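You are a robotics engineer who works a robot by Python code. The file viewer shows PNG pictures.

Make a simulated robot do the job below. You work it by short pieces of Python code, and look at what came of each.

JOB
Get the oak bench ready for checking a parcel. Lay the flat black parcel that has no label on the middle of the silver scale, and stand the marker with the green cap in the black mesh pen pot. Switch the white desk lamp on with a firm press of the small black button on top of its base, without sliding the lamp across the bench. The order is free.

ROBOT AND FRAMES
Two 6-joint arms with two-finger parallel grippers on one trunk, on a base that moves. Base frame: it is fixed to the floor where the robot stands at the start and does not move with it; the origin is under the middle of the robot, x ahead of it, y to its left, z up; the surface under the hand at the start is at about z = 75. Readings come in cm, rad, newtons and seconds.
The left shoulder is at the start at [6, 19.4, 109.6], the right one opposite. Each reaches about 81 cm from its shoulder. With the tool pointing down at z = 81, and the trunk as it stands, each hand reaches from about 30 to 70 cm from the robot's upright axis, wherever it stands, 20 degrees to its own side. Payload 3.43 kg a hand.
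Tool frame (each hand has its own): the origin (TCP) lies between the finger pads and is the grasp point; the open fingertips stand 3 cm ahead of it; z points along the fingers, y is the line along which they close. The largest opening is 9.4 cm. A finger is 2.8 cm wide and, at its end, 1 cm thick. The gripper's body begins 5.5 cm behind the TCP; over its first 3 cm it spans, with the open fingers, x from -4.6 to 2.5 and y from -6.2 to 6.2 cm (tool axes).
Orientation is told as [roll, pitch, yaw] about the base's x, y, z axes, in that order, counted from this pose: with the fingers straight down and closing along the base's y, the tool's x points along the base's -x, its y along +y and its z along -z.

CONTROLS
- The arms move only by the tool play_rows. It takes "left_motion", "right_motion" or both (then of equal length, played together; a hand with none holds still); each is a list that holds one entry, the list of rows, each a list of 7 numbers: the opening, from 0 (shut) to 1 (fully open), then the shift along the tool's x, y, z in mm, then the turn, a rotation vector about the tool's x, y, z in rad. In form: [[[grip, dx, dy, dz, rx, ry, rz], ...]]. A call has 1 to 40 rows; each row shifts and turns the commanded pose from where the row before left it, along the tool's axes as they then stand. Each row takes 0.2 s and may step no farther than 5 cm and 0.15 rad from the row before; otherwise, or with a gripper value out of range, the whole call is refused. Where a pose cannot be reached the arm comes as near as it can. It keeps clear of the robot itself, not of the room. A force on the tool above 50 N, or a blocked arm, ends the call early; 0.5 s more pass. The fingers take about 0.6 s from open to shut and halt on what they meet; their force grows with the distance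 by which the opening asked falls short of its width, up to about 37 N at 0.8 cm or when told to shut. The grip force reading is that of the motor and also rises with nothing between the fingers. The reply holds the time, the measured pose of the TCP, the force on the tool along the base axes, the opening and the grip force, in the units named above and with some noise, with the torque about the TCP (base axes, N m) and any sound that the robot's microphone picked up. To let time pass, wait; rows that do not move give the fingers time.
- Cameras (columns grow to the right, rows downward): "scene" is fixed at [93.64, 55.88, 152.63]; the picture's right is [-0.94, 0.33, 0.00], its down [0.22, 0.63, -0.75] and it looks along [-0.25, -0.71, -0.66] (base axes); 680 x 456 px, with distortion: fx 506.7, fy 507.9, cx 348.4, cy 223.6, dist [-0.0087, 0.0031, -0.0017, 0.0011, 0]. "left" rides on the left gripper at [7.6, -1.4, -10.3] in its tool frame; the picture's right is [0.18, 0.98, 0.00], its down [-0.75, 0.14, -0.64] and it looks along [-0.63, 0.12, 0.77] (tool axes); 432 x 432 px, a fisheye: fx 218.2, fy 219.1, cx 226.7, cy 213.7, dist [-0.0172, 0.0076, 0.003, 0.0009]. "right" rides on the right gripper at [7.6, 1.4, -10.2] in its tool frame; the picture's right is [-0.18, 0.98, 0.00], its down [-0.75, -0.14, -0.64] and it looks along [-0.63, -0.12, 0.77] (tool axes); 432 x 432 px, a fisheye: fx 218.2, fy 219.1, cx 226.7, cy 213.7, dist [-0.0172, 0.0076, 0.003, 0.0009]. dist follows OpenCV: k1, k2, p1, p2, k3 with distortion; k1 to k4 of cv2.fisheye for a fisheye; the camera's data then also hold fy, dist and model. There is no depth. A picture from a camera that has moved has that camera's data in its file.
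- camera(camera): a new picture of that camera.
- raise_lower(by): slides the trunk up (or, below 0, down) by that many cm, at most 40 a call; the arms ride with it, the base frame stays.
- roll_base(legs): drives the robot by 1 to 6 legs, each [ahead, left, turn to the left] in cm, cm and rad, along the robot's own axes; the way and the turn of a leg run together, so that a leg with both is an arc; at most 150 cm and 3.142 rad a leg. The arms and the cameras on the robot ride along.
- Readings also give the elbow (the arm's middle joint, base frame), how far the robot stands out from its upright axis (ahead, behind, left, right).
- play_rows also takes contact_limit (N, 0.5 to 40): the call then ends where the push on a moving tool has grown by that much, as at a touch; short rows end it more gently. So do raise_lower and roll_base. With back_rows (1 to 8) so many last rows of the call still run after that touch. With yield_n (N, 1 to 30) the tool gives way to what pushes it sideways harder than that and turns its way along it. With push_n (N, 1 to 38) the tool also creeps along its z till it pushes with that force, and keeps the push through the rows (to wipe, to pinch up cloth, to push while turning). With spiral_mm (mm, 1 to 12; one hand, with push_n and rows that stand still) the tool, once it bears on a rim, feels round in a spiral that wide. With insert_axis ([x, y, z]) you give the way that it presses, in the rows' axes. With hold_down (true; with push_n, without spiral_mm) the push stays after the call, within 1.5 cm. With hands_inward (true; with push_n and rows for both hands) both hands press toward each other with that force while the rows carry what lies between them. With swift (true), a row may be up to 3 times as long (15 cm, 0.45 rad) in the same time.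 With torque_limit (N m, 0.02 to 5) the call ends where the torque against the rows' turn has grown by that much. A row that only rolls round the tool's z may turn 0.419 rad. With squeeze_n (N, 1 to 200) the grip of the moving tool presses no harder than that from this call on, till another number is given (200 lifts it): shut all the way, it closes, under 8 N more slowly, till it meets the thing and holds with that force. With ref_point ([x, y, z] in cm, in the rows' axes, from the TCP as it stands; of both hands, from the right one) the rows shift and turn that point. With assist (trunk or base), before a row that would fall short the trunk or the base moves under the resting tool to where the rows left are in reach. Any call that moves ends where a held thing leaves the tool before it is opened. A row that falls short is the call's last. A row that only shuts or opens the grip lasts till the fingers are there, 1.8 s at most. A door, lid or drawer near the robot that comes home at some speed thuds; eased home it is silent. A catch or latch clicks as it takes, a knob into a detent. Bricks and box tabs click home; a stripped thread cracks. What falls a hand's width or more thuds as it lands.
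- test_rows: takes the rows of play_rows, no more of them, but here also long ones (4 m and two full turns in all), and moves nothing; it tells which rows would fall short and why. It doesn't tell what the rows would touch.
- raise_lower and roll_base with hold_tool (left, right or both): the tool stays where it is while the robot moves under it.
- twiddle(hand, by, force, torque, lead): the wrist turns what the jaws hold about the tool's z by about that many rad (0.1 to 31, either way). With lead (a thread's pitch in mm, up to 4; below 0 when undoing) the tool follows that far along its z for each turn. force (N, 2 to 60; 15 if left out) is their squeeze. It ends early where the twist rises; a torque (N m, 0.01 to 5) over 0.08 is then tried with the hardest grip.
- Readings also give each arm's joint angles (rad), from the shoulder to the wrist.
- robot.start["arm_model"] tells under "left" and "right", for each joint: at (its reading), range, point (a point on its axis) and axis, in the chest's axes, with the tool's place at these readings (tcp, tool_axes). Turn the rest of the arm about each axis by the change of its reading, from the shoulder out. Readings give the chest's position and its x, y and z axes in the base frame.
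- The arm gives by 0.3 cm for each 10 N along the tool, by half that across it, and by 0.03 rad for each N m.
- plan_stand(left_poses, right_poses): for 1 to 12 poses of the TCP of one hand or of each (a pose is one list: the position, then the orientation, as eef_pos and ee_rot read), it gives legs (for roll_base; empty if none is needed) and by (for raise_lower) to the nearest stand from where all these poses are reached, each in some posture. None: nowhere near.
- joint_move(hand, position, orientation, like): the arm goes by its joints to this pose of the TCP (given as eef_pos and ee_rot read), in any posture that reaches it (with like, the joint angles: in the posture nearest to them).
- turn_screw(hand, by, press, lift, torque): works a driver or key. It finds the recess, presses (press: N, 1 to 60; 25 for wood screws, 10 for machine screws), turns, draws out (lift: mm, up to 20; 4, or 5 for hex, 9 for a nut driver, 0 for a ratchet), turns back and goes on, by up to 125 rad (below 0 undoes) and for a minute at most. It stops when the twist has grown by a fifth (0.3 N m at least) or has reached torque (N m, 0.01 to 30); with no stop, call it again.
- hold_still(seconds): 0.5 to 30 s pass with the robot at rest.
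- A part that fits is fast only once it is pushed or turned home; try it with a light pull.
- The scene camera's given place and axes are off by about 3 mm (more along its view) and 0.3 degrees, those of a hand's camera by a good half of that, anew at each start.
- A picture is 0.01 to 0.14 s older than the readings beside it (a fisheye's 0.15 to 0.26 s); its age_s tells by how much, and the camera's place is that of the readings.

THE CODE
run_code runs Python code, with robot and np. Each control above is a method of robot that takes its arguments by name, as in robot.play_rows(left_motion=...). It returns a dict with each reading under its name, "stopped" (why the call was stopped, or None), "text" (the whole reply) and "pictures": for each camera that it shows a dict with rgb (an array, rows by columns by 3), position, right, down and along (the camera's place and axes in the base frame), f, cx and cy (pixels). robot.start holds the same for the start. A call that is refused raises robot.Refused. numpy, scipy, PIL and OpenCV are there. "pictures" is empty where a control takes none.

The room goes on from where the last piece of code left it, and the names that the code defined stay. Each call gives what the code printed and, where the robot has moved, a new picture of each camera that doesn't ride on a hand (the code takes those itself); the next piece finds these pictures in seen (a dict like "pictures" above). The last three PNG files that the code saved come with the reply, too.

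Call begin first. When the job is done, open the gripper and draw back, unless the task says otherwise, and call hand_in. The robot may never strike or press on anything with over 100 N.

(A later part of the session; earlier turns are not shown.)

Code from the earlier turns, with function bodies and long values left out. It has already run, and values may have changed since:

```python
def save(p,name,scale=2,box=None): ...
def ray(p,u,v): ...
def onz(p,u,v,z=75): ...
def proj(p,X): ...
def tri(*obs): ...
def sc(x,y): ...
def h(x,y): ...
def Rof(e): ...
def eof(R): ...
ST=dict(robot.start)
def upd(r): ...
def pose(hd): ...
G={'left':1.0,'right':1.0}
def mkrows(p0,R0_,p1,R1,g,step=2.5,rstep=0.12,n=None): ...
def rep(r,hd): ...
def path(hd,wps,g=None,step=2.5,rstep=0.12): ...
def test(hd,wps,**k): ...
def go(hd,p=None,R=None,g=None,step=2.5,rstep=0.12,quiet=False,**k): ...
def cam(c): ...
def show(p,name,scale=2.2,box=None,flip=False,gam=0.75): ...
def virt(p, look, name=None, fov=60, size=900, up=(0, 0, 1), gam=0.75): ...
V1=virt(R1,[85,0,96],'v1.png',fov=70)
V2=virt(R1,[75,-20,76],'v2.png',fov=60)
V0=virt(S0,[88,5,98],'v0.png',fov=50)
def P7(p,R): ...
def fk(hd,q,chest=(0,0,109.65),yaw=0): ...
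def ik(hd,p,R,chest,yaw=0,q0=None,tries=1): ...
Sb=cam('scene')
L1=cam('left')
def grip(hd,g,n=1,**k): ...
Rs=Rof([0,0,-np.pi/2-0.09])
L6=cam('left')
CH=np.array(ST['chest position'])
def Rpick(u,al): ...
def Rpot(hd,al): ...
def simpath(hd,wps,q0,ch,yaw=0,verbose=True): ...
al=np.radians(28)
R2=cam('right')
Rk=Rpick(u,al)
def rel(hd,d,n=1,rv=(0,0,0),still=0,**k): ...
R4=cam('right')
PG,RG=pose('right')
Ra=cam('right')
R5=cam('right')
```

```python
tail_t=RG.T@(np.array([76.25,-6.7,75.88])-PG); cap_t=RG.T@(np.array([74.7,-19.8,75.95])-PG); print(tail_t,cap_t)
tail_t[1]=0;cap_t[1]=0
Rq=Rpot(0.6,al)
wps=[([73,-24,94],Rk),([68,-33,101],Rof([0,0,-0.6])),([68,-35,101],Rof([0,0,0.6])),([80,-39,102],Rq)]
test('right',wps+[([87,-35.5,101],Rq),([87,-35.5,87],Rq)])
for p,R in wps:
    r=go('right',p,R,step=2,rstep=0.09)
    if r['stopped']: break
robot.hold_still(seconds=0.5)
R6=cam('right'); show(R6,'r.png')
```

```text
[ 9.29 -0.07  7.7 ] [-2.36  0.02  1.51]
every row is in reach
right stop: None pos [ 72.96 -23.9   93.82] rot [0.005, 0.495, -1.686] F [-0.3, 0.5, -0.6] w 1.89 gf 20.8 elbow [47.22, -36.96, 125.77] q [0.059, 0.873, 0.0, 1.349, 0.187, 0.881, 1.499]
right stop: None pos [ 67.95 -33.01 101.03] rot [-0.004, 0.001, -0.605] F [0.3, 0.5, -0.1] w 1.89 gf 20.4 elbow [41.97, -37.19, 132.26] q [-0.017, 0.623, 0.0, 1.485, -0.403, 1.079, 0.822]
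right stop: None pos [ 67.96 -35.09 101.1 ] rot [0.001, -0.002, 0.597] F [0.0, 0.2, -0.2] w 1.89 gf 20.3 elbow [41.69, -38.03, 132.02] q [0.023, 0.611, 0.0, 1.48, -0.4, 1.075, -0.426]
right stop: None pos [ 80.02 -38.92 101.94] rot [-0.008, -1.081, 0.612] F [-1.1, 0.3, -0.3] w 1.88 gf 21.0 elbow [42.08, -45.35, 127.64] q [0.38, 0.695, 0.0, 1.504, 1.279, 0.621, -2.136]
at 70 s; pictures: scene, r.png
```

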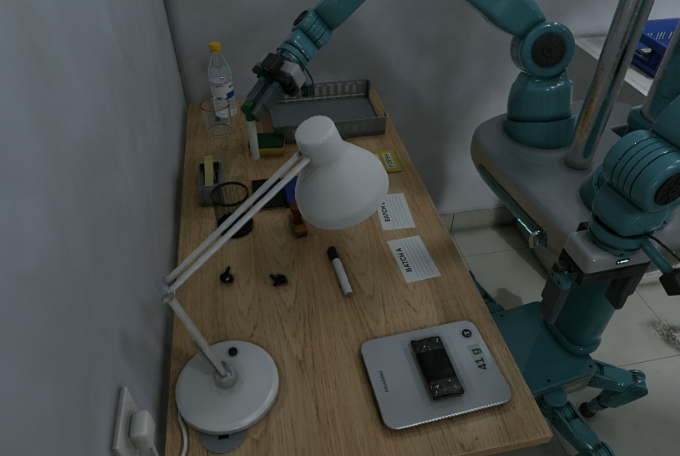

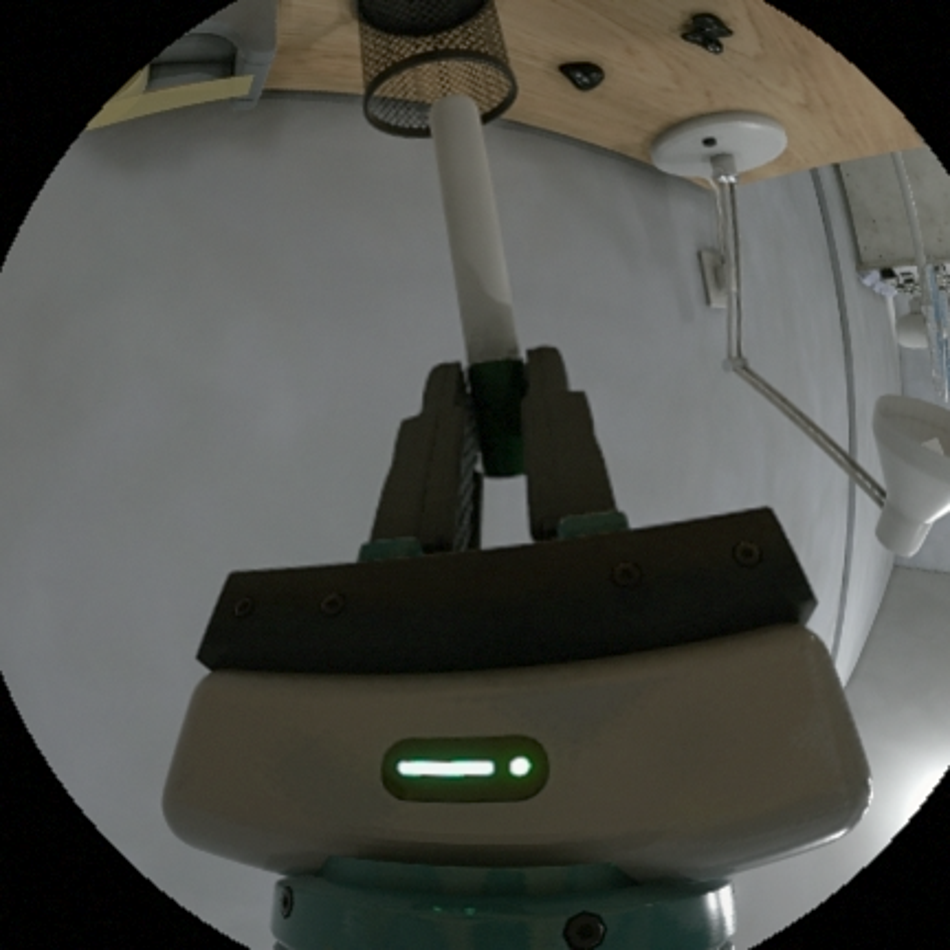

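```python
print('pot rim',tri((R6,*h(440,93)),(R2,*h(868,503)),(V2,670,250)))
print('button',tri((R6,*h(709,142)),(R2,*h(727,6)),(V1,487,591),(L6,*h(866,528)),(L1,*h(888,393))))
print('lamp elbow',tri((R6,*h(736,364)),(V0,262,445)))
print('head joint',tri((R6,*h(886,503)),(V0,549,232)))
POT=np.array([89.25,-34.15,0])
go('right',POT+[0,0,87]-Rq@tail_t,Rq,step=1.5)
robot.hold_still(seconds=0.5)
R7=cam('right'); show(R7,'r.png')
S=cam('scene'); show(S,'s.png',5,(170,80,330,260))
p,R=pose('right'); print(p+R@tail_t,proj(S,p+R@tail_t),proj(S,POT+[0,0,84.6]))
```

```text
pot rim (array([ 89.28, -34.12,  84.38]), [0.26, 0.1, 0.16])
button (array([95.42,  0.69, 76.99]), [0.11, 0.09, 0.13, 0.15, 0.16])
lamp elbow (array([101.77,   7.03, 102.24]), [0.06, 0.06])
head joint (array([ 81.12,   2.52, 115.75]), [0.01, 0.01])
right stop: None pos [ 87.23 -35.51  98.92] rot [0.005, -1.087, 0.591] F [0.4, -0.1, 0.2] w 1.88 gf 20.3 elbow [47.65, -42.5, 121.71] q [0.291, 0.946, 0.0, 1.162, 1.175, 0.581, -1.937]
[ 89.28 -34.09  87.12] [229.07 185.1 ] [230.96 194.21]
at 73 s; pictures: scene, r.png, s.png
```

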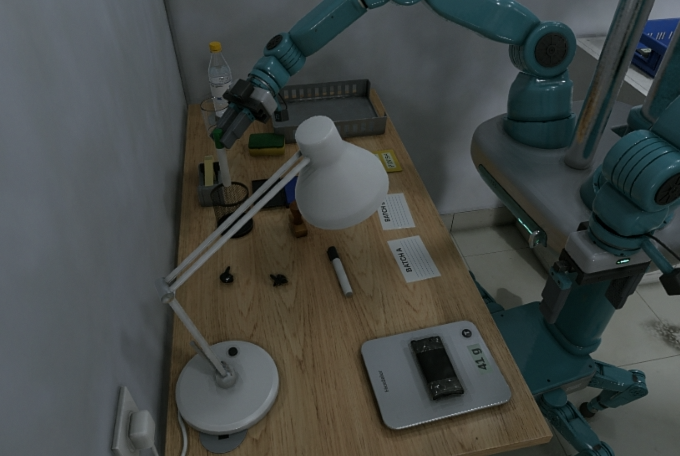

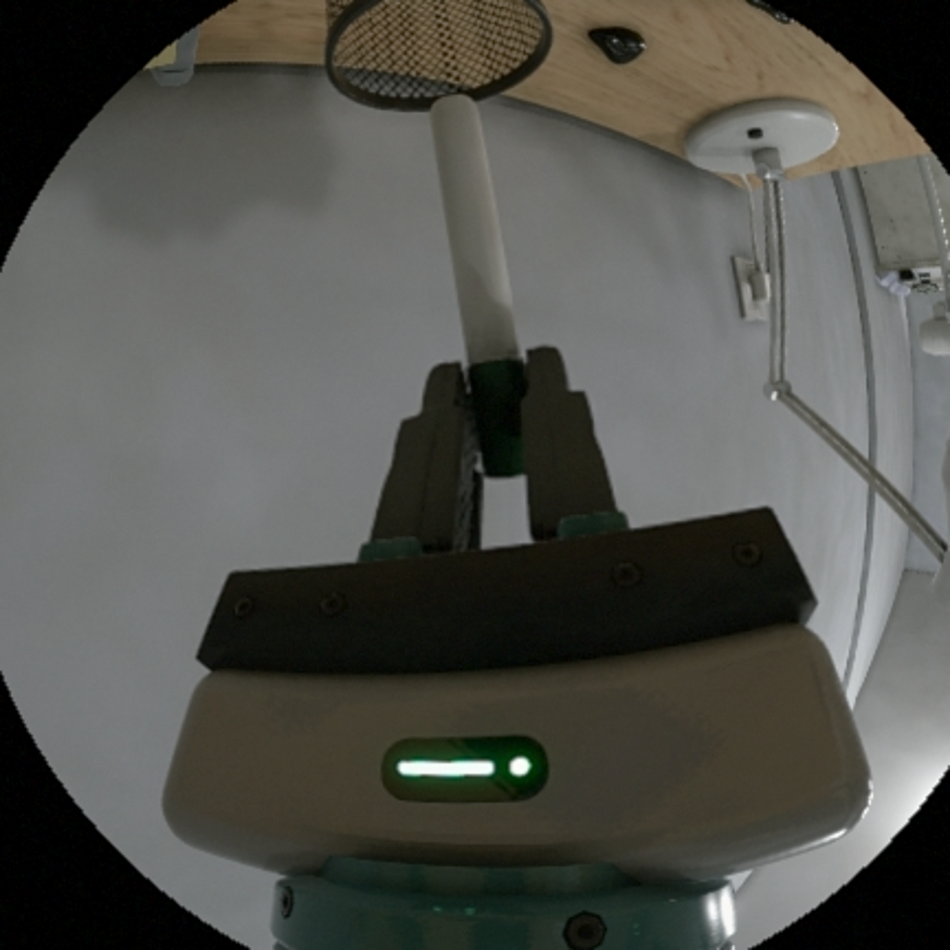

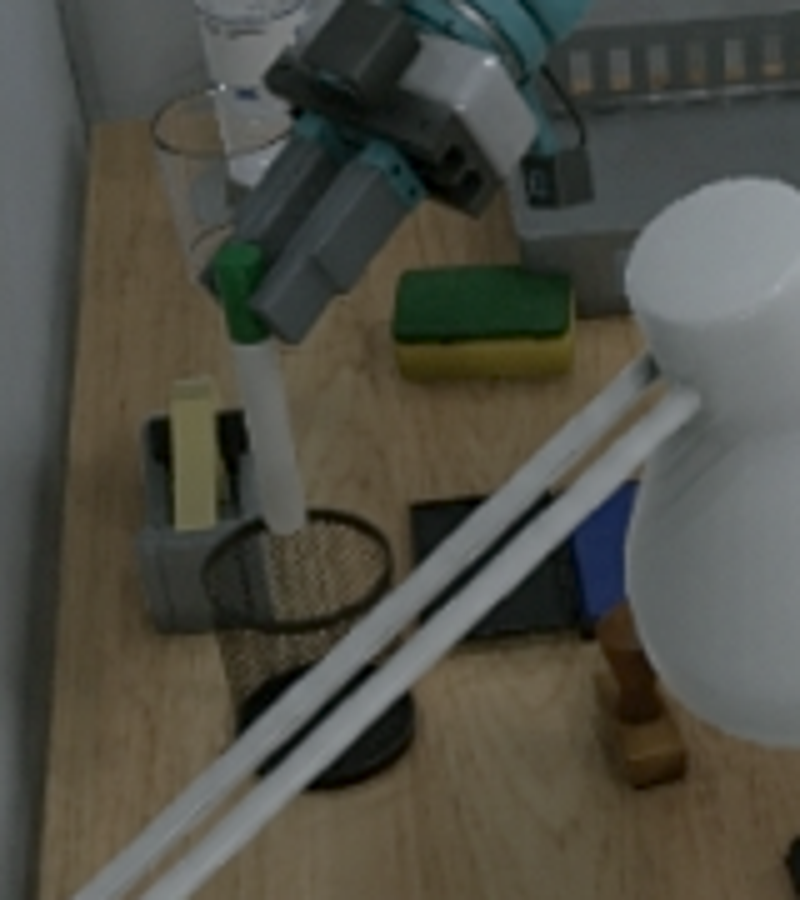

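```python
r=go('right',POT+[0,0,77.5]-Rq@tail_t,Rq,step=0.5,contact_limit=3)
R8=cam('right'); show(R8,'r.png')
S=cam('scene'); show(S,'s.png',5,(170,110,340,260))
p,R=pose('right'); print(p+R@tail_t)
```

```text
right stop: None pos [ 87.37 -35.49  89.45] rot [-0.007, -1.078, 0.604] F [-0.4, -0.9, -0.1] w 1.88 gf 20.6 elbow [49.1, -42.85, 115.5] q [0.349, 1.147, 0.0, 1.079, 1.323, 0.585, -2.162]
[ 89.36 -34.18  77.62]
at 77 s; pictures: scene, r.png, s.png
```

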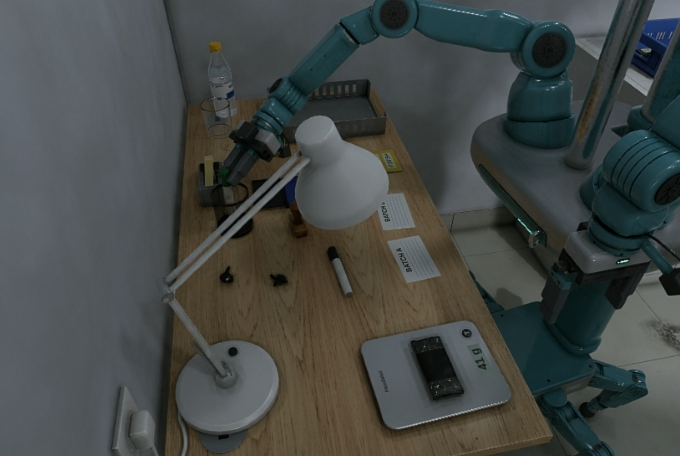

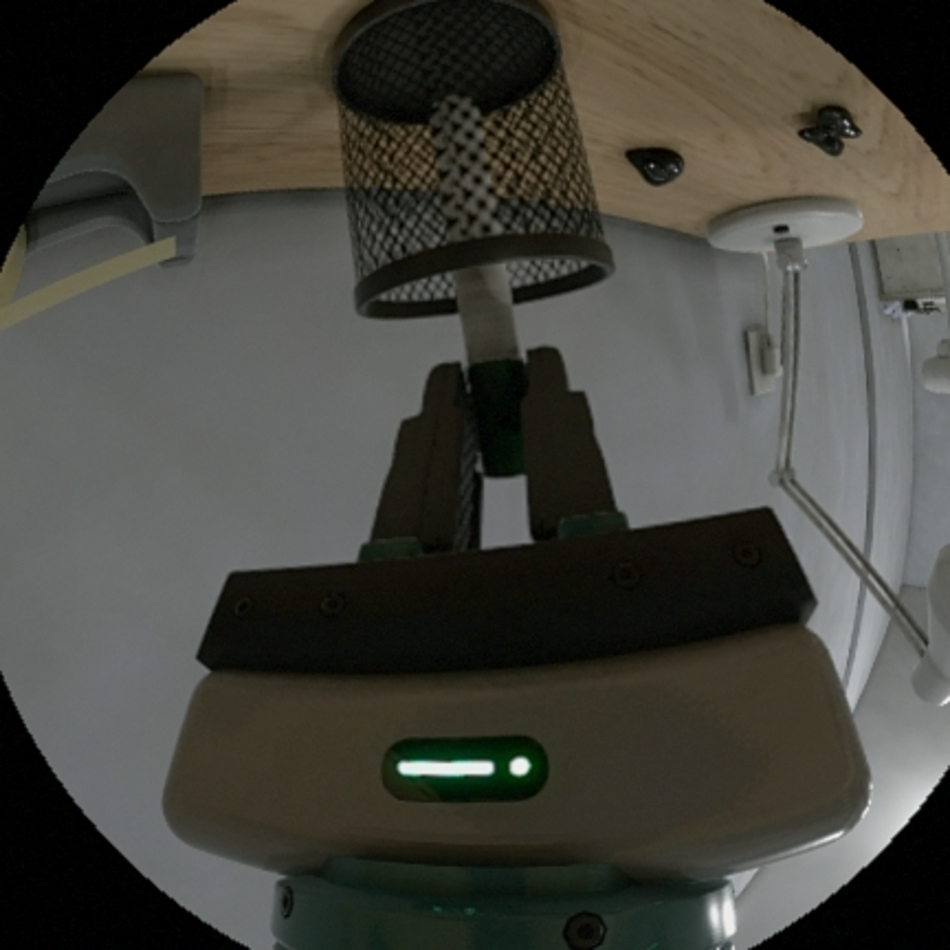

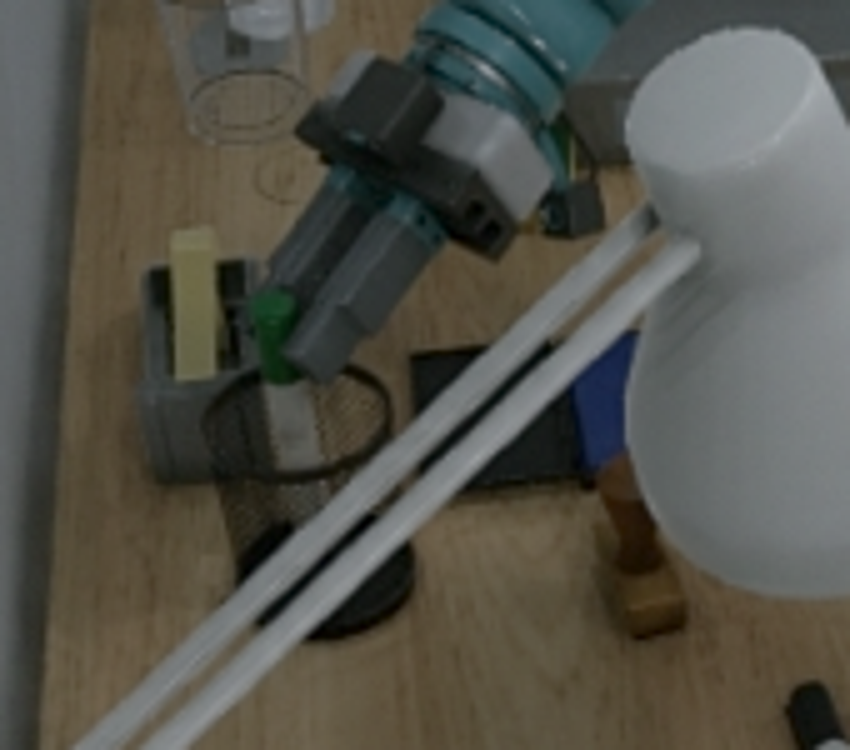

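```python
r=rel('right',[0,0,-2.7],n=24,contact_limit=2.2)
R8=cam('right'); show(R8,'r.png')
S=cam('scene'); show(S,'s.png',5,(170,110,340,260))
p,R=pose('right'); print(p+R@tail_t)
```

```text
right stop: stopped in row 22 (right hand): the force on the tool changed by as much as was asked; the commanded pose now lies on the row's line, as far along as the tool got pos [ 87.1  -35.5   87.23] rot [-0.005, -1.077, 0.614] F [0.3, -0.1, 0.2] w 1.88 gf 20.9 elbow [49.48, -42.64, 113.54] q [0.363, 1.199, 0.0, 1.037, 1.33, 0.599, -2.187]
[ 89.06 -34.16  75.4 ]
at 82 s; pictures: scene, r.png, s.png
```

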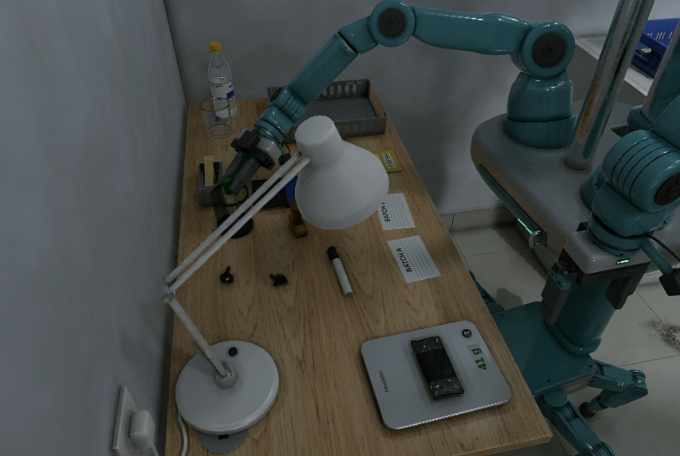

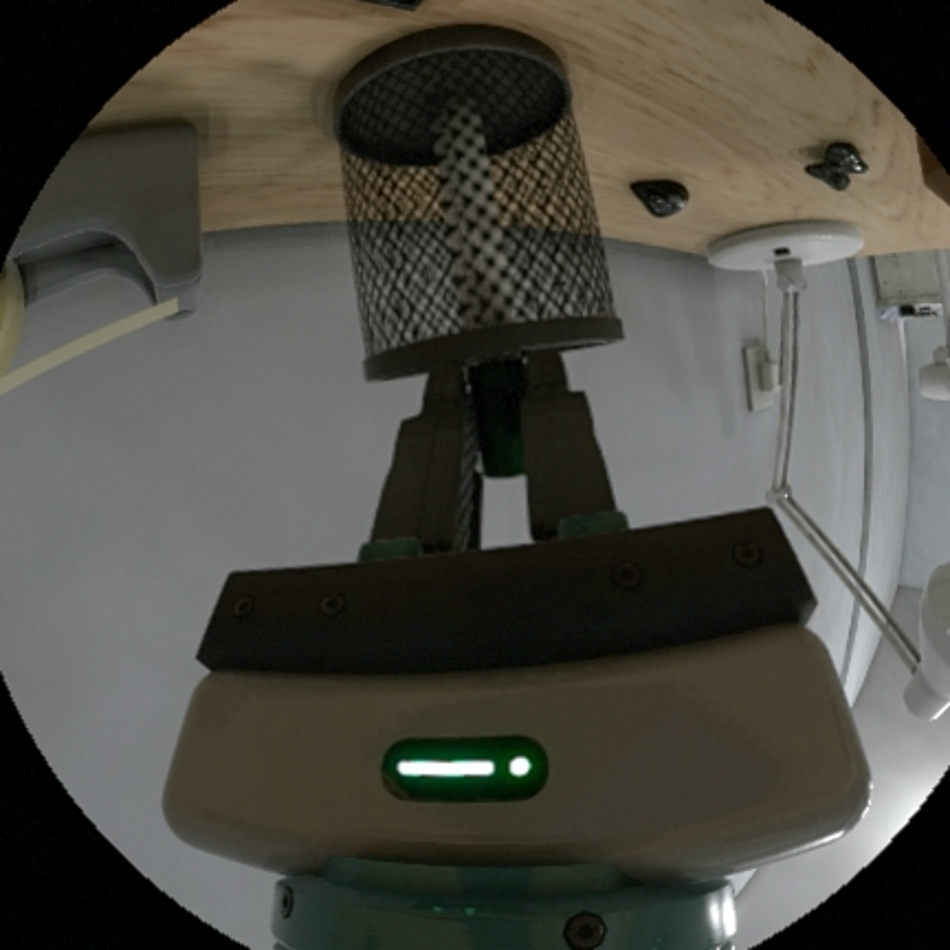

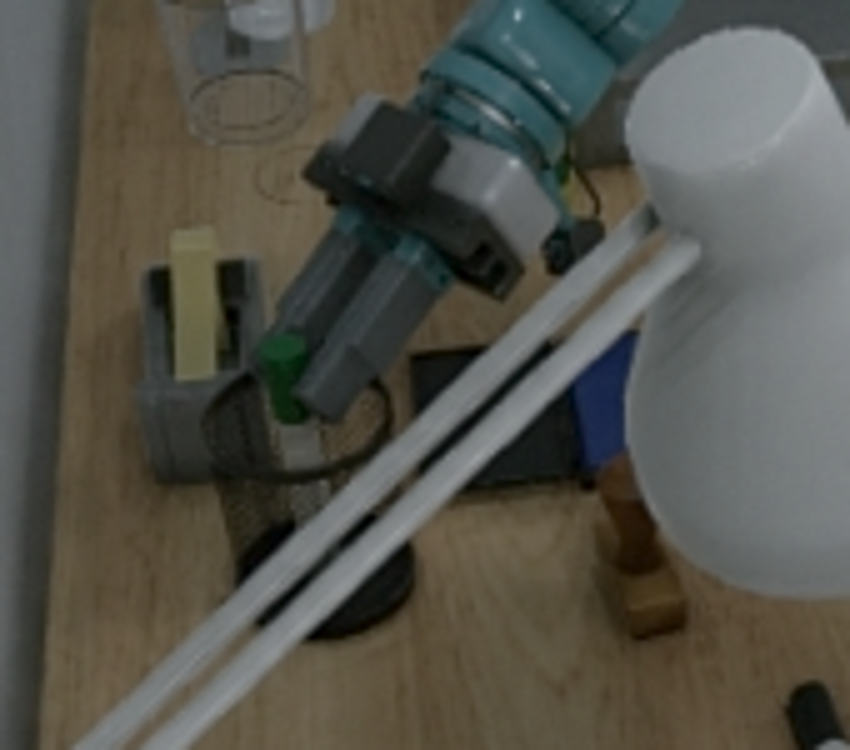

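```python
for g in (0.24,0.28,0.33): grip('right',g,n=2)
f=np.array([np.cos(0.6),np.sin(0.6),0])
rel('right',-1.5*f+[0,0,2.5],n=5)
rel('right',-4*f+[0,0,5],n=5,still=3)
R9=cam('right'); show(R9,'r.png')
S=cam('scene'); show(S,'s.png',5,(170,110,340,260))
```

```text
right stop: None pos [ 87.11 -35.5   87.23] rot [-0.005, -1.077, 0.614] F [-1.1, -0.3, -0.1] w 2.29 gf 0.1 elbow [49.48, -42.64, 113.54] q [0.363, 1.199, 0.0, 1.037, 1.33, 0.599, -2.187]
right stop: None pos [ 87.11 -35.49  87.23] rot [-0.005, -1.077, 0.614] F [-0.2, -0.9, 0.9] w 2.67 gf 0.0 elbow [49.48, -42.64, 113.54] q [0.363, 1.199, 0.0, 1.037, 1.33, 0.599, -2.187]
right stop: None pos [ 87.11 -35.49  87.23] rot [-0.005, -1.077, 0.614] F [0.0, 0.0, 0.5] w 3.08 gf 0.1 elbow [49.48, -42.64, 113.54] q [0.363, 1.199, 0.0, 1.037, 1.33, 0.599, -2.187]
right stop: None pos [ 86.15 -36.39  89.78] rot [-0.004, -1.079, 0.611] F [0.4, 0.0, -0.4] w 3.08 gf 0.0 elbow [48.8, -43.39, 116.77] q [0.37, 1.103, 0.0, 1.145, 1.344, 0.6, -2.21]
right stop: None pos [ 82.68 -38.72  94.84] rot [-0.004, -1.079, 0.611] F [0.2, 0.8, -0.3] w 3.08 gf 0.0 elbow [45.51, -45.05, 121.88] q [0.403, 0.906, 0.0, 1.349, 1.342, 0.625, -2.232]
at 87 s; pictures: scene, r.png, s.png
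```

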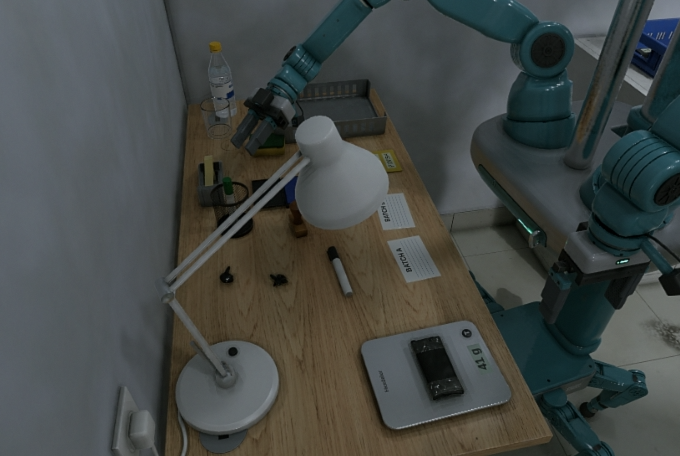

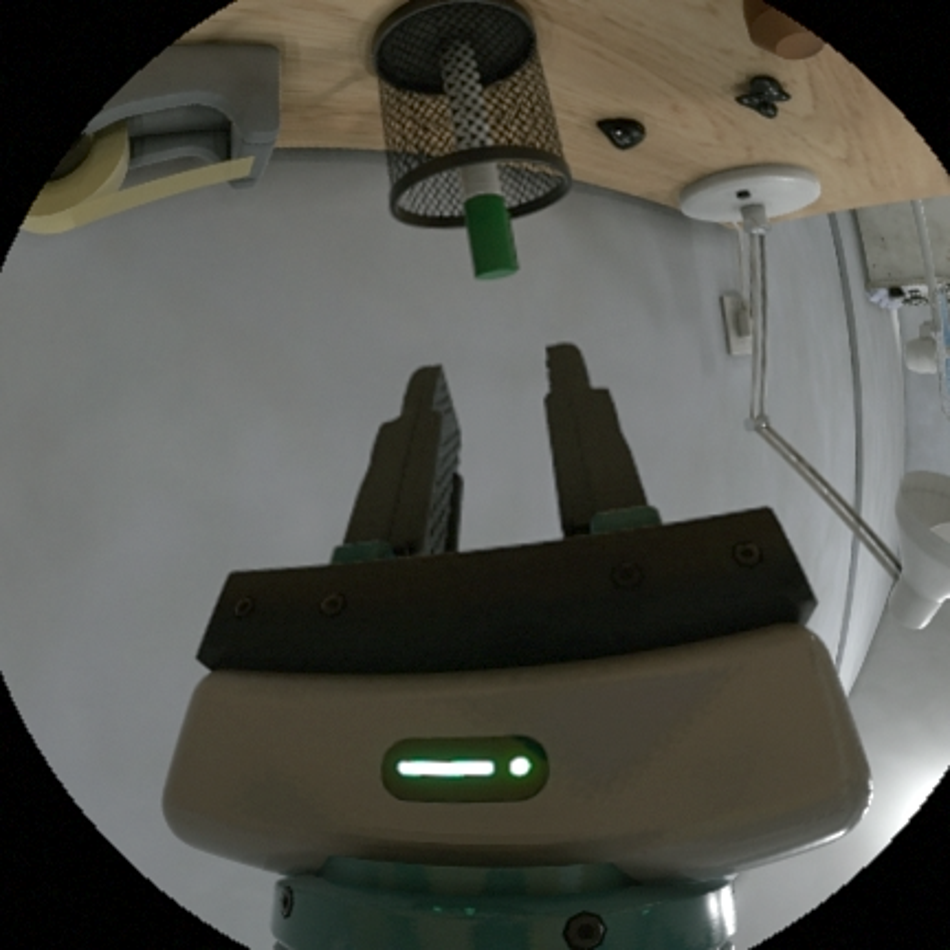

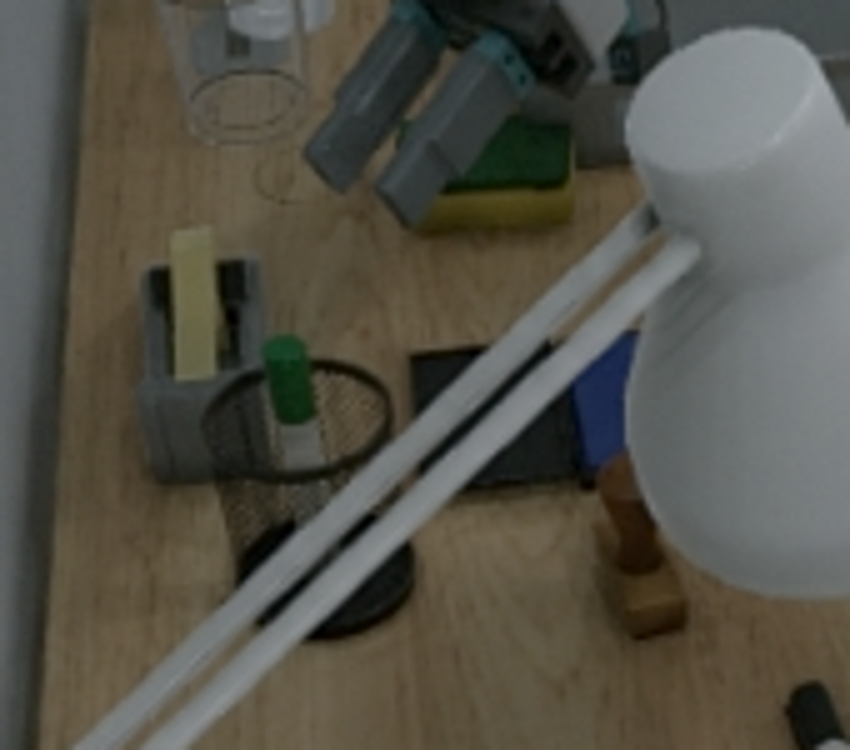

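```python
BT=np.array([95.4,0.7,77.3])
def segd(P,a,b):
    t=np.clip(((P-a)@(b-a))/((b-a)@(b-a)),0,1); return np.linalg.norm(P-(a+t[:,None]*(b-a)),axis=1)
ax=np.array([79.4,2.5,119.9])-np.array([75.3,1.2,108.0]);Lsh=np.linalg.norm(ax);ax/=Lsh
e1=np.cross(ax,[0,1,0]);e1/=np.linalg.norm(e1);e2=np.cross(ax,e1)
SH=np.array([np.array([75.3,1.2,108.0])+ax*s+r_*(np.cos(t)*e1+np.sin(t)*e2) for s,r_ in[(0,7.8),(0,4),(2,7.6),(5,6),(8,3),(12.6,3)] for t in np.linspace(0,2*np.pi,24,endpoint=False)])
LA=np.r_[np.linspace([97.5,6.1,78],[101.8,7,102.2],25),np.linspace([101.8,7,102.2],[81.1,2.5,115.8],25)]
PT=np.array([[89.2,-34.2,z] for z in (80,84,88.6)])
def clear(hd,q,ch,yaw=0):
    p,R,J=fk(hd,q,ch,yaw)
    caps=[(J[1],J[3],6.5),(J[3],J[5],5.2),(J[5],p-9*R[:,2],4.8),(p-7*R[:,2]+3.5*R[:,1]-R[:,0],p-7*R[:,2]-3.5*R[:,1]-R[:,0],4),(p+R@[8,1.4,-11],p+R@[4,1,-13],2.8),(p-5*R[:,2],p+1*R[:,2],2)]
    c=lambda P:min(segd(P,a,b).min()-r_ for a,b,r_ in caps)
    wall=min(106.5+0.134*a[1]-a[0]-r_ for a,b,r_ in caps)
    return np.array([c(SH),c(LA)-1,c(PT)-4,wall])
def Rbt(be,ps): return Rof([0,-be,ps])
res=[]
for ch in [(22,-10,109.6),(26,-10,109.6),(26,-10,104),(29,-10,109.6),(29,-10,104),(26,-14,104)]:
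    for be in (20,30,40):
        for ps in (20,40,60):
            R=Rbt(np.radians(be),np.radians(ps)); p=BT-R@[1.3,0,3]
            q,e=ik('right',p,R,ch,q0=[0,1.2,0,0.9,0.3,0.6,-1.0])
            q2,e2_=ik('right',p+[0,0,3],R,ch,q0=q)
            if e<0.05 and e2_<0.05: print(ch,be,ps,q,clear('right',q,ch),clear('right',q2,ch))
```

```text
(26, -10, 109.6) 40 20 [-0.37  1.56  0.    0.83 -1.08  0.31  0.87] [ 2.37  3.13 22.13 12.9 ] [ 0.07  3.47 22.18 12.9 ]
(26, -10, 109.6) 40 40 [-0.28  1.56  0.    0.77 -0.06  0.28 -0.46] [ 4.25  3.19 17.88 12.01] [ 2.35  3.52 18.97 12.01]
(26, -10, 104) 30 20 [-0.41  1.58  0.    0.5  -0.49  0.72  0.29] [ 2.02  2.85 22.41 11.52] [-0.69  3.17 22.96 11.52]
(26, -10, 104) 30 40 [-0.35  1.61  0.    0.39 -0.18  0.78 -0.32] [ 3.42  2.82 19.46 11.15] [ 1.1   3.14 20.62 11.15]
(26, -10, 104) 40 20 [-0.4   1.42  0.    0.94 -1.    0.35  0.82] [ 2.88  3.13 21.98 12.9 ] [ 0.63  3.47 22.18 12.9 ]
(26, -10, 104) 40 40 [-0.31  1.41  0.    0.89 -0.11  0.31 -0.38] [ 4.64  3.19 17.77 12.01] [ 2.75  3.52 18.87 12.01]
(26, -10, 104) 40 60 [-0.25  1.54  0.    0.56  0.28  0.68 -1.05] [ 7.39  3.22 14.21 10.79] [ 5.71  3.54 15.42 10.79]
(29, -10, 109.6) 30 20 [-0.4   1.54  0.    0.79 -0.7   0.49  0.53] [-0.14  2.85 22.72 11.52] [-2.3   3.17 22.96 11.52]
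(29, -10, 109.6) 30 40 [-0.33  1.54  0.    0.76 -0.26  0.48 -0.22] [ 1.66  2.82 19.79 11.15] [ 0.12  3.14 21.1  11.15]
(29, -10, 109.6) 30 60 [-0.28  1.65  0.    0.47  0.05  0.75 -0.85] [ 4.05  2.81 17.23 10.3 ] [ 2.66  3.13 17.76 10.3 ]
(29, -10, 109.6) 40 20 [-0.39  1.46  0.    1.08  1.59 -0.28 -1.76] [ 1.03  3.13 22.06 12.9 ] [-0.83  3.47 22.18 12.9 ]
(29, -10, 109.6) 40 40 [-0.3   1.45  0.    1.04 -0.21  0.12 -0.3 ] [ 3.49  3.19 17.85 12.01] [ 2.01  3.52 18.98 12.01]
(29, -10, 109.6) 40 60 [-0.23  1.52  0.    0.82  0.43  0.45 -1.24] [ 6.26  3.22 14.37 10.79] [ 5.17  3.54 15.65 10.79]
(29, -10, 104) 30 20 [-0.43  1.41  0.    0.89 -0.67  0.54  0.52] [ 0.44  2.85 22.44 11.52] [-1.77  3.17 22.96 11.52]
(29, -10, 104) 30 40 [-0.36  1.4   0.    0.86 -0.27  0.52 -0.2 ] [ 2.11  2.82 19.56 11.15] [ 0.46  3.14 20.83 11.15]
(29, -10, 104) 30 60 [-0.31  1.49  0.    0.64  0.04  0.75 -0.81] [ 4.35  2.81 17.   10.3 ] [ 2.98  3.13 17.76 10.3 ]
(29, -10, 104) 40 20 [-0.42  1.33  0.    1.16 -1.37  0.31  1.22] [ 1.69  3.13 21.91 12.9 ] [-0.23  3.47 22.18 12.9 ]
(29, -10, 104) 40 40 [-0.33  1.31  0.    1.13 -0.25  0.17 -0.23] [ 3.97  3.19 17.74 12.01] [ 2.4   3.52 18.89 12.01]
(29, -10, 104) 40 60 [-0.26  1.38  0.    0.93  0.38  0.47 -1.16] [ 6.68  3.22 14.24 10.79] [ 5.49  3.54 15.52 10.79]
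(26, -14, 104) 40 20 [-0.46  1.53  0.    0.73 -0.84  0.44  0.68] [ 4.02  3.13 21.59 12.9 ] [ 1.45  3.47 22.18 12.9 ]
(26, -14, 104) 40 40 [-0.38  1.52  0.    0.7  -0.17  0.4  -0.28] [ 5.47  3.19 17.49 12.01] [ 3.29  3.52 18.6  12.01]
at 87 s; pictures: none, as the robot has not moved
```

```python
for ch in [(29,-11,106),(31,-11,109.6),(31,-11,106),(33,-11,106)]:
    for be in (25,30,35,40):
        for ps in (60,70,80,90):
            R=Rbt(np.radians(be),np.radians(ps)); p=BT-R@[1.3,0,3]
            q,e=ik('right',p,R,ch,q0=[0,1.2,0,0.9,0.3,0.6,-1.0])
            q2,e2_=ik('right',p+[0,0,3],R,ch,q0=q)
            if e<0.05 and e2_<0.05: print(ch,be,ps,q,clear('right',q,ch),clear('right',q2,ch))
```

```text
(29, -11, 106) 30 60 [-0.32  1.57  0.    0.52  0.04  0.77 -0.8 ] [ 4.48  2.81 16.94 10.3 ] [ 3.03  3.13 17.76 10.3 ]
(29, -11, 106) 35 60 [-0.29  1.49  0.    0.73  0.17  0.59 -0.94] [ 5.51  3.02 15.66 10.55] [ 4.23  3.34 17.01 10.55]
(29, -11, 106) 35 70 [-0.27  1.61  0.    0.45  0.22  0.84 -1.12] [ 6.83  3.02 14.44  9.07] [ 5.44  3.34 15.81  9.07]
(29, -11, 106) 40 60 [-0.26  1.44  0.    0.86  0.38  0.47 -1.15] [ 6.71  3.22 14.22 10.79] [ 5.52  3.54 15.52 10.79]
(29, -11, 106) 40 70 [-0.24  1.54  0.    0.64  0.39  0.71 -1.29] [ 7.99  3.22 12.92  9.44] [ 6.8   3.54 14.28  9.44]
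(31, -11, 109.6) 25 60 [-0.33  1.64  0.    0.51 -0.05  0.79 -0.72] [ 2.84  2.6  18.43  9.75] [ 1.73  2.92 18.49  9.75]
(31, -11, 109.6) 30 60 [-0.31  1.54  0.    0.73  0.05  0.59 -0.83] [ 3.85  2.81 17.26 10.3 ] [ 2.92  3.13 17.76 10.3 ]
(31, -11, 109.6) 30 70 [-0.28  1.63  0.    0.52  0.13  0.79 -1.05] [ 4.9   2.81 16.22  8.68] [ 3.92  3.13 16.56  8.68]
(31, -11, 109.6) 35 60 [-0.28  1.49  0.    0.87  0.23  0.45 -1.01] [ 5.04  3.02 15.85 10.55] [ 4.13  3.34 17.17 10.55]
(31, -11, 109.6) 35 70 [-0.25  1.56  0.    0.69  0.28  0.65 -1.21] [ 6.14  3.02 14.74  9.07] [ 5.32  3.34 15.89  9.07]
(31, -11, 109.6) 40 60 [-0.25  1.46  0.    0.97  0.51  0.36 -1.31] [ 6.3   3.22 14.33 10.79] [ 5.39  3.54 15.64 10.79]
(31, -11, 109.6) 40 70 [-0.22  1.53  0.    0.8   0.47  0.58 -1.41] [ 7.49  3.22 13.11  9.44] [ 6.68  3.54 14.52  9.44]
(31, -11, 109.6) 40 80 [-0.2   1.67  0.    0.45  0.41  0.87 -1.45] [ 8.55  3.21 12.15  6.97] [ 7.53  3.53 13.63  6.97]
(31, -11, 106) 25 60 [-0.35  1.53  0.    0.61 -0.06  0.79 -0.7 ] [ 3.05  2.6  18.25  9.75] [ 1.91  2.92 18.49  9.75]
(31, -11, 106) 25 70 [-0.33  1.65  0.    0.34  0.01  1.   -0.92] [ 4.27  2.6  17.2   8.28] [ 2.81  2.93 17.38  8.28]
(31, -11, 106) 30 60 [-0.33  1.45  0.    0.81  0.04  0.61 -0.8 ] [ 4.08  2.81 17.09 10.3 ] [ 3.07  3.13 17.76 10.3 ]
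(31, -11, 106) 30 70 [-0.3   1.52  0.    0.64  0.12  0.78 -1.03] [ 5.12  2.81 16.06  8.68] [ 4.11  3.13 16.56  8.68]
(31, -11, 106) 35 60 [-0.3   1.4   0.    0.94  0.2   0.47 -0.97] [ 5.29  3.02 15.72 10.55] [ 4.28  3.34 17.11 10.55]
(31, -11, 106) 35 70 [-0.28  1.46  0.    0.78  0.27  0.66 -1.18] [ 6.41  3.02 14.6   9.07] [ 5.49  3.34 15.89  9.07]
(31, -11, 106) 35 80 [-0.26  1.59  0.    0.48  0.27  0.92 -1.31] [ 7.47  3.01 13.62  6.9 ] [ 6.37  3.34 15.08  6.9 ]
(31, -11, 106) 40 60 [-0.27  1.37  0.    1.04  0.47  0.37 -1.24] [ 6.55  3.22 14.25 10.79] [ 5.54  3.54 15.57 10.79]
(31, -11, 106) 40 70 [-0.25  1.43  0.    0.88  0.46  0.58 -1.37] [ 7.75  3.22 13.    9.44] [ 6.87  3.54 14.4   9.44]
(31, -11, 106) 40 80 [-0.23  1.54  0.    0.61  0.41  0.84 -1.45] [ 8.76  3.21 12.04  6.97] [ 7.79  3.53 13.49  6.97]
(33, -11, 106) 25 60 [-0.36  1.42  0.    0.86 -0.07  0.65 -0.67] [ 2.87  2.6  18.46  9.75] [ 2.17  2.92 18.49  9.75]
(33, -11, 106) 25 70 [-0.34  1.47  0.    0.74  0.01  0.77 -0.91] [ 3.73  2.6  17.37  8.28] [ 3.03  2.93 17.38  8.28]
(33, -11, 106) 25 80 [-0.33  1.56  0.    0.54  0.06  0.95 -1.11] [ 4.49  2.61 16.74  6.75] [ 3.64  2.94 16.75  6.75]
(33, -11, 106) 30 60 [-0.34  1.37  0.    0.99  0.04  0.5  -0.79] [ 4.02  2.81 17.21 10.3 ] [ 3.27  3.13 17.76 10.3 ]
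(33, -11, 106) 30 70 [-0.32  1.42  0.    0.87  0.14  0.65 -1.04] [ 5.03  2.81 16.26  8.68] [ 4.36  3.13 16.56  8.68]
(33, -11, 106) 30 80 [-0.3   1.49  0.    0.69  0.18  0.83 -1.23] [ 5.83  2.81 15.44  6.83] [ 5.13  3.14 15.89  6.83]
(33, -11, 106) 35 60 [-0.31  1.34  0.    1.1   0.24  0.38 -1.  ] [ 5.26  3.02 15.78 10.55] [ 4.4   3.34 17.17 10.55]
(33, -11, 106) 35 70 [-0.29  1.38  0.    0.97  0.31  0.55 -1.22] [ 6.4   3.02 14.72  9.07] [ 5.68  3.34 15.89  9.07]
(33, -11, 106) 35 80 [-0.27  1.46  0.    0.79  0.32  0.76 -1.37] [ 7.26  3.01 13.88  6.9 ] [ 6.6   3.34 15.18  6.9 ]
(33, -11, 106) 35 90 [-0.25  1.6   0.    0.45  0.29  1.04 -1.46] [ 8.02  3.01 13.08  4.72] [ 7.07  3.33 14.6   4.72]
(33, -11, 106) 40 60 [-0.28  1.31  0.    1.18  0.59  0.29 -1.36] [ 6.52  3.22 14.27 10.79] [ 5.61  3.54 15.6  10.79]
(33, -11, 106) 40 70 [-0.25  1.36  0.    1.05  0.54  0.49 -1.46] [ 7.76  3.22 13.07  9.44] [ 7.02  3.54 14.49  9.44]
(33, -11, 106) 40 80 [-0.23  1.43  0.    0.86  0.47  0.71 -1.53] [ 8.67  3.21 12.2   6.97] [ 8.03  3.53 13.71  6.97]
(33, -11, 106) 40 90 [-0.22  1.57  0.    0.54  0.41  0.99 -1.57] [ 9.36  3.2  11.49  4.5 ] [ 8.51  3.51 13.01  4.5 ]
at 87 s; pictures: none, as the robot has not moved
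```

```python
Rb=Rbt(np.radians(35),np.radians(70))
qs=simpath('right',[([74,-39,100],Rq),([60,-34,100],Rb)],ST['right_joint angles'],CH)
ch2=(31,-11,107)
ptip=np.array([1.3,0,3])
qs=simpath('right',[([85,-18,90],Rb),(BT-Rb@ptip+[-1.5,-5,4],Rb),(BT-Rb@ptip+[0,0,2],Rb),(BT-Rb@ptip,Rb)],qs[-1],ch2)
print(np.min([clear('right',q,ch2) for q in qs],0))
test('right',[([74,-39,100],Rq),([60,-34,100],Rb)])
go('right',[74,-39,100],Rq); go('right',[60,-34,100],Rb,rstep=0.09)
go('left',[44,25,103],Rs)
L7=cam('left'); show(L7,'l.png')
R10=cam('right'); show(R10,'r.png')
```

```text
[ 74. -39. 100.] q [ 0.45  0.59  0.    1.79  1.49  0.64 -2.45] maxstep 0.10 err 0.00 minq5 0.62 elbow [ 39.26 -46.37 129.72] wrist [ 59.06 -49.23 109.62]
[ 60. -34. 100.] q [ 0.33  0.35  0.    1.97  0.42  0.75 -1.89] maxstep 0.17 err 0.00 minq5 0.64 elbow [ 34.29 -43.75 135.02] wrist [ 55.98 -45.06 116.79]
[ 85. -18.  90.] q [-0.03  0.78  0.    1.75  0.52  0.46 -1.68] maxstep 0.05 err 0.00 minq5 0.46 elbow [ 61.85 -36.73 126.27] wrist [ 80.98 -29.05 106.79]
[93.68 -4.92 84.5 ] q [-0.22  1.25  0.    1.1   0.33  0.58 -1.3 ] maxstep 0.13 err 0.00 minq5 0.46 elbow [ 67.6  -26.42 115.73] wrist [ 89.66 -15.97 101.3 ]
[95.18  0.08 82.5 ] q [-0.28  1.44  0.    0.8   0.27  0.67 -1.17] maxstep 0.12 err 0.00 minq5 0.60 elbow [ 67.8  -22.31 110.7 ] wrist [ 91.16 -10.97  99.3 ]
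[95.18  0.08 80.5 ] q [-0.27  1.49  0.    0.76  0.27  0.66 -1.19] maxstep 0.05 err 0.00 minq5 0.66 elbow [ 67.9  -22.11 109.09] wrist [ 91.16 -10.97  97.3 ]
[5.7  3.02 4.94 9.07]
every row is in reach
right stop: None pos [ 73.96 -38.9   99.94] rot [0.001, -1.074, 0.592] F [0.2, 0.5, -0.4] w 3.08 gf 0.1 elbow [39.02, -46.12, 129.75] q [0.445, 0.583, 0.0, 1.794, 1.494, 0.627, -2.443]
right stop: None pos [ 59.98 -34.17 100.02] rot [-0.011, -0.618, 1.231] F [-0.1, -0.4, -0.2] w 3.08 gf 0.1 elbow [34.39, -43.67, 134.83] q [0.339, 0.354, 0.0, 1.969, 0.431, 0.749, -1.913]
left stop: None pos [ 44.02  25.1  103.09] rot [0.005, 0.002, -1.663] F [0.6, -0.6, 0.2] w 9.44 gf 0.1 elbow [21.09, 20.19, 139.72] q [0.407, -0.098, 0.0, 2.295, -0.436, 0.845, -1.792]
at 92 s; pictures: scene, l.png, r.png
```

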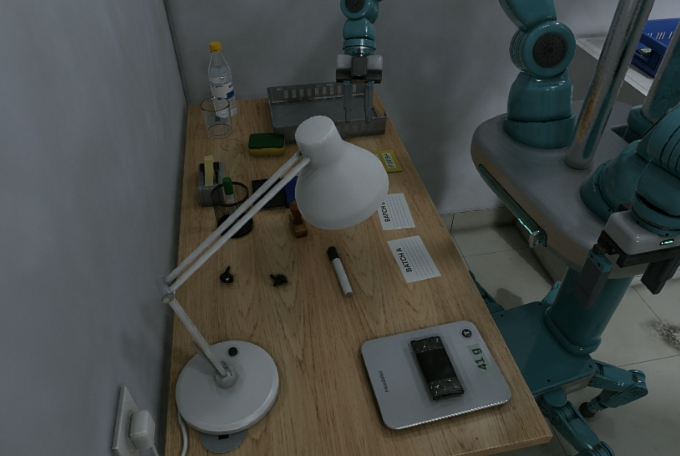

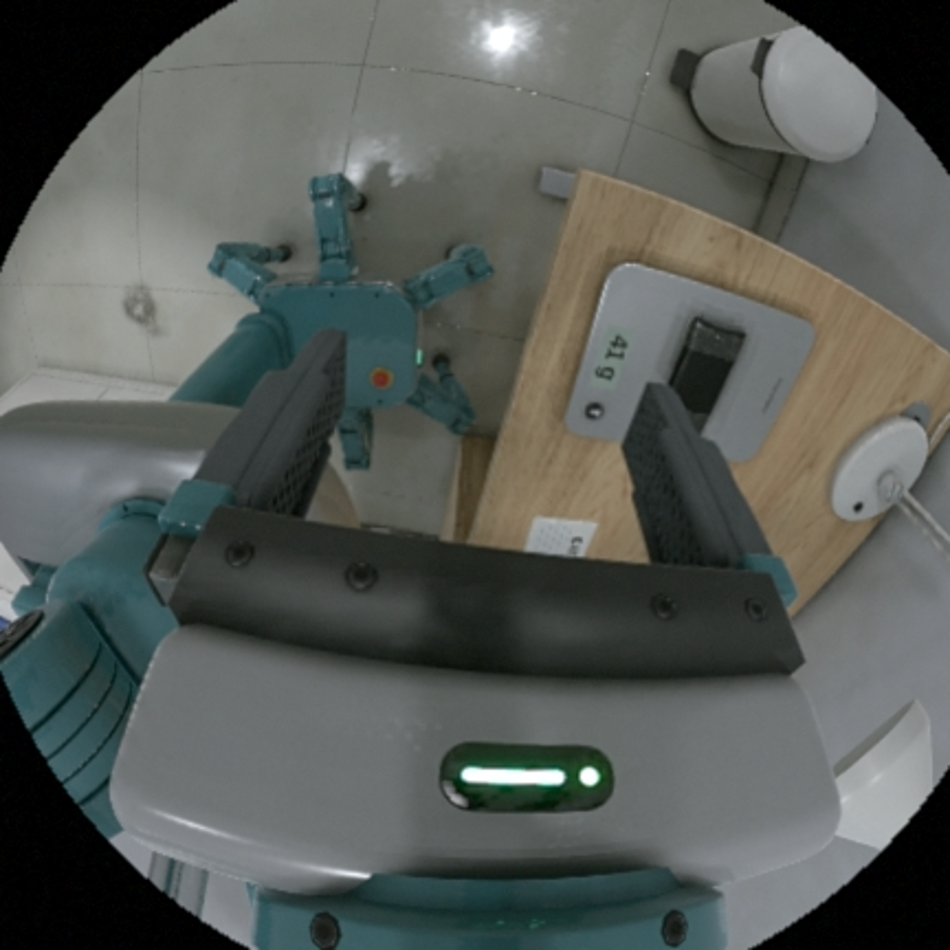

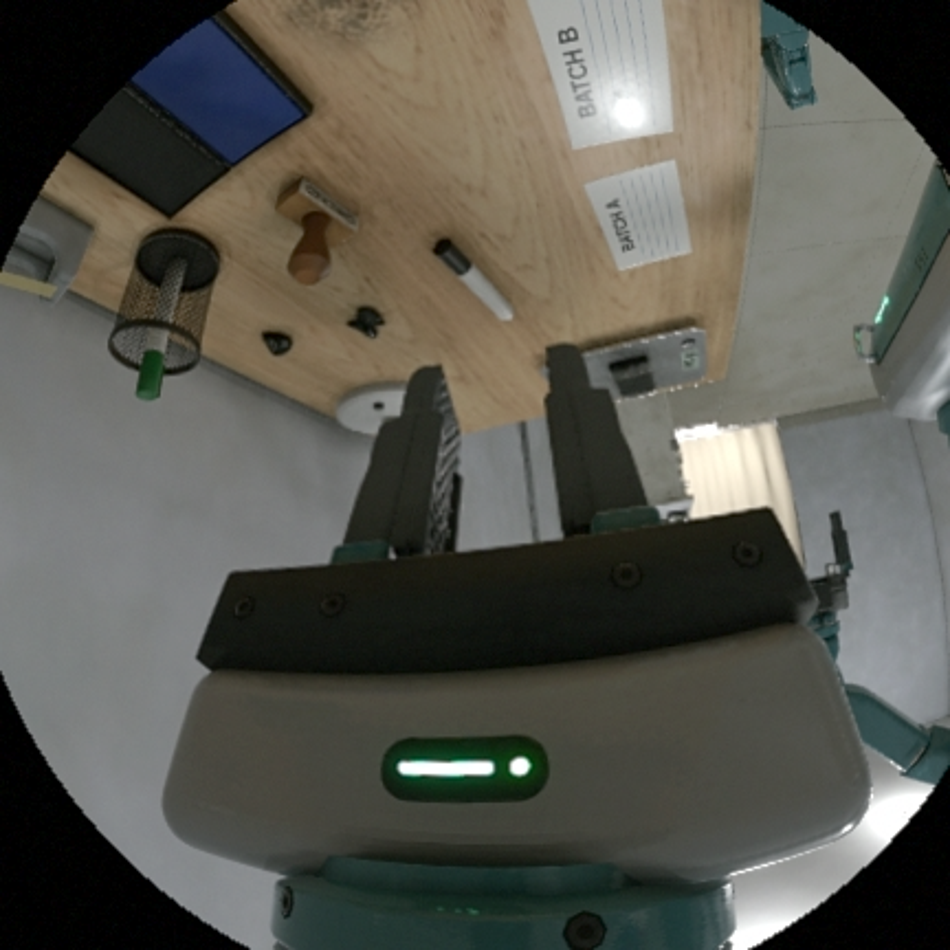

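```python
print('ring',tri((Sb,400+410/3,718/3),(R10,*h(866,338)),(L1,*h(258,291))))
for z in (80,84,88): print(onz(Sb,400+560/3,822/3,z))
r=upd(robot.roll_base(legs=[[8,-0.5,0]])); print(r['stopped'],r['robot x, y, heading'],r['chest position']); rep(r,'left'); rep(r,'right')
show(cam('left'),'l.png'); show(cam('right'),'r.png')
```

```text
ring (array([35.88,  0.62, 85.69]), [0.11, 0.14, 0.25])
[27.75  7.62 80.  ]
[31.38 10.28 84.  ]
[35.01 12.94 88.  ]
None [22.94, -10.64, 0.001] [22.9, -10.57, 109.6]
left stop: None pos [ 52.1   24.55 102.94] rot [0.004, 0.002, -1.661] F [0.7, 0.3, 0.1] w 9.44 gf 0.1 elbow [29.36, 20.13, 139.56] q [0.407, -0.098, 0.0, 2.295, -0.436, 0.846, -1.791]
right stop: None pos [ 68.09 -34.66  99.88] rot [-0.002, -0.618, 1.226] F [0.2, 0.2, -0.5] w 3.08 gf 0.0 elbow [42.25, -44.33, 135.02] q [0.339, 0.356, 0.0, 1.965, 0.428, 0.754, -1.908]
at 94 s; pictures: scene, l.png, r.png
```

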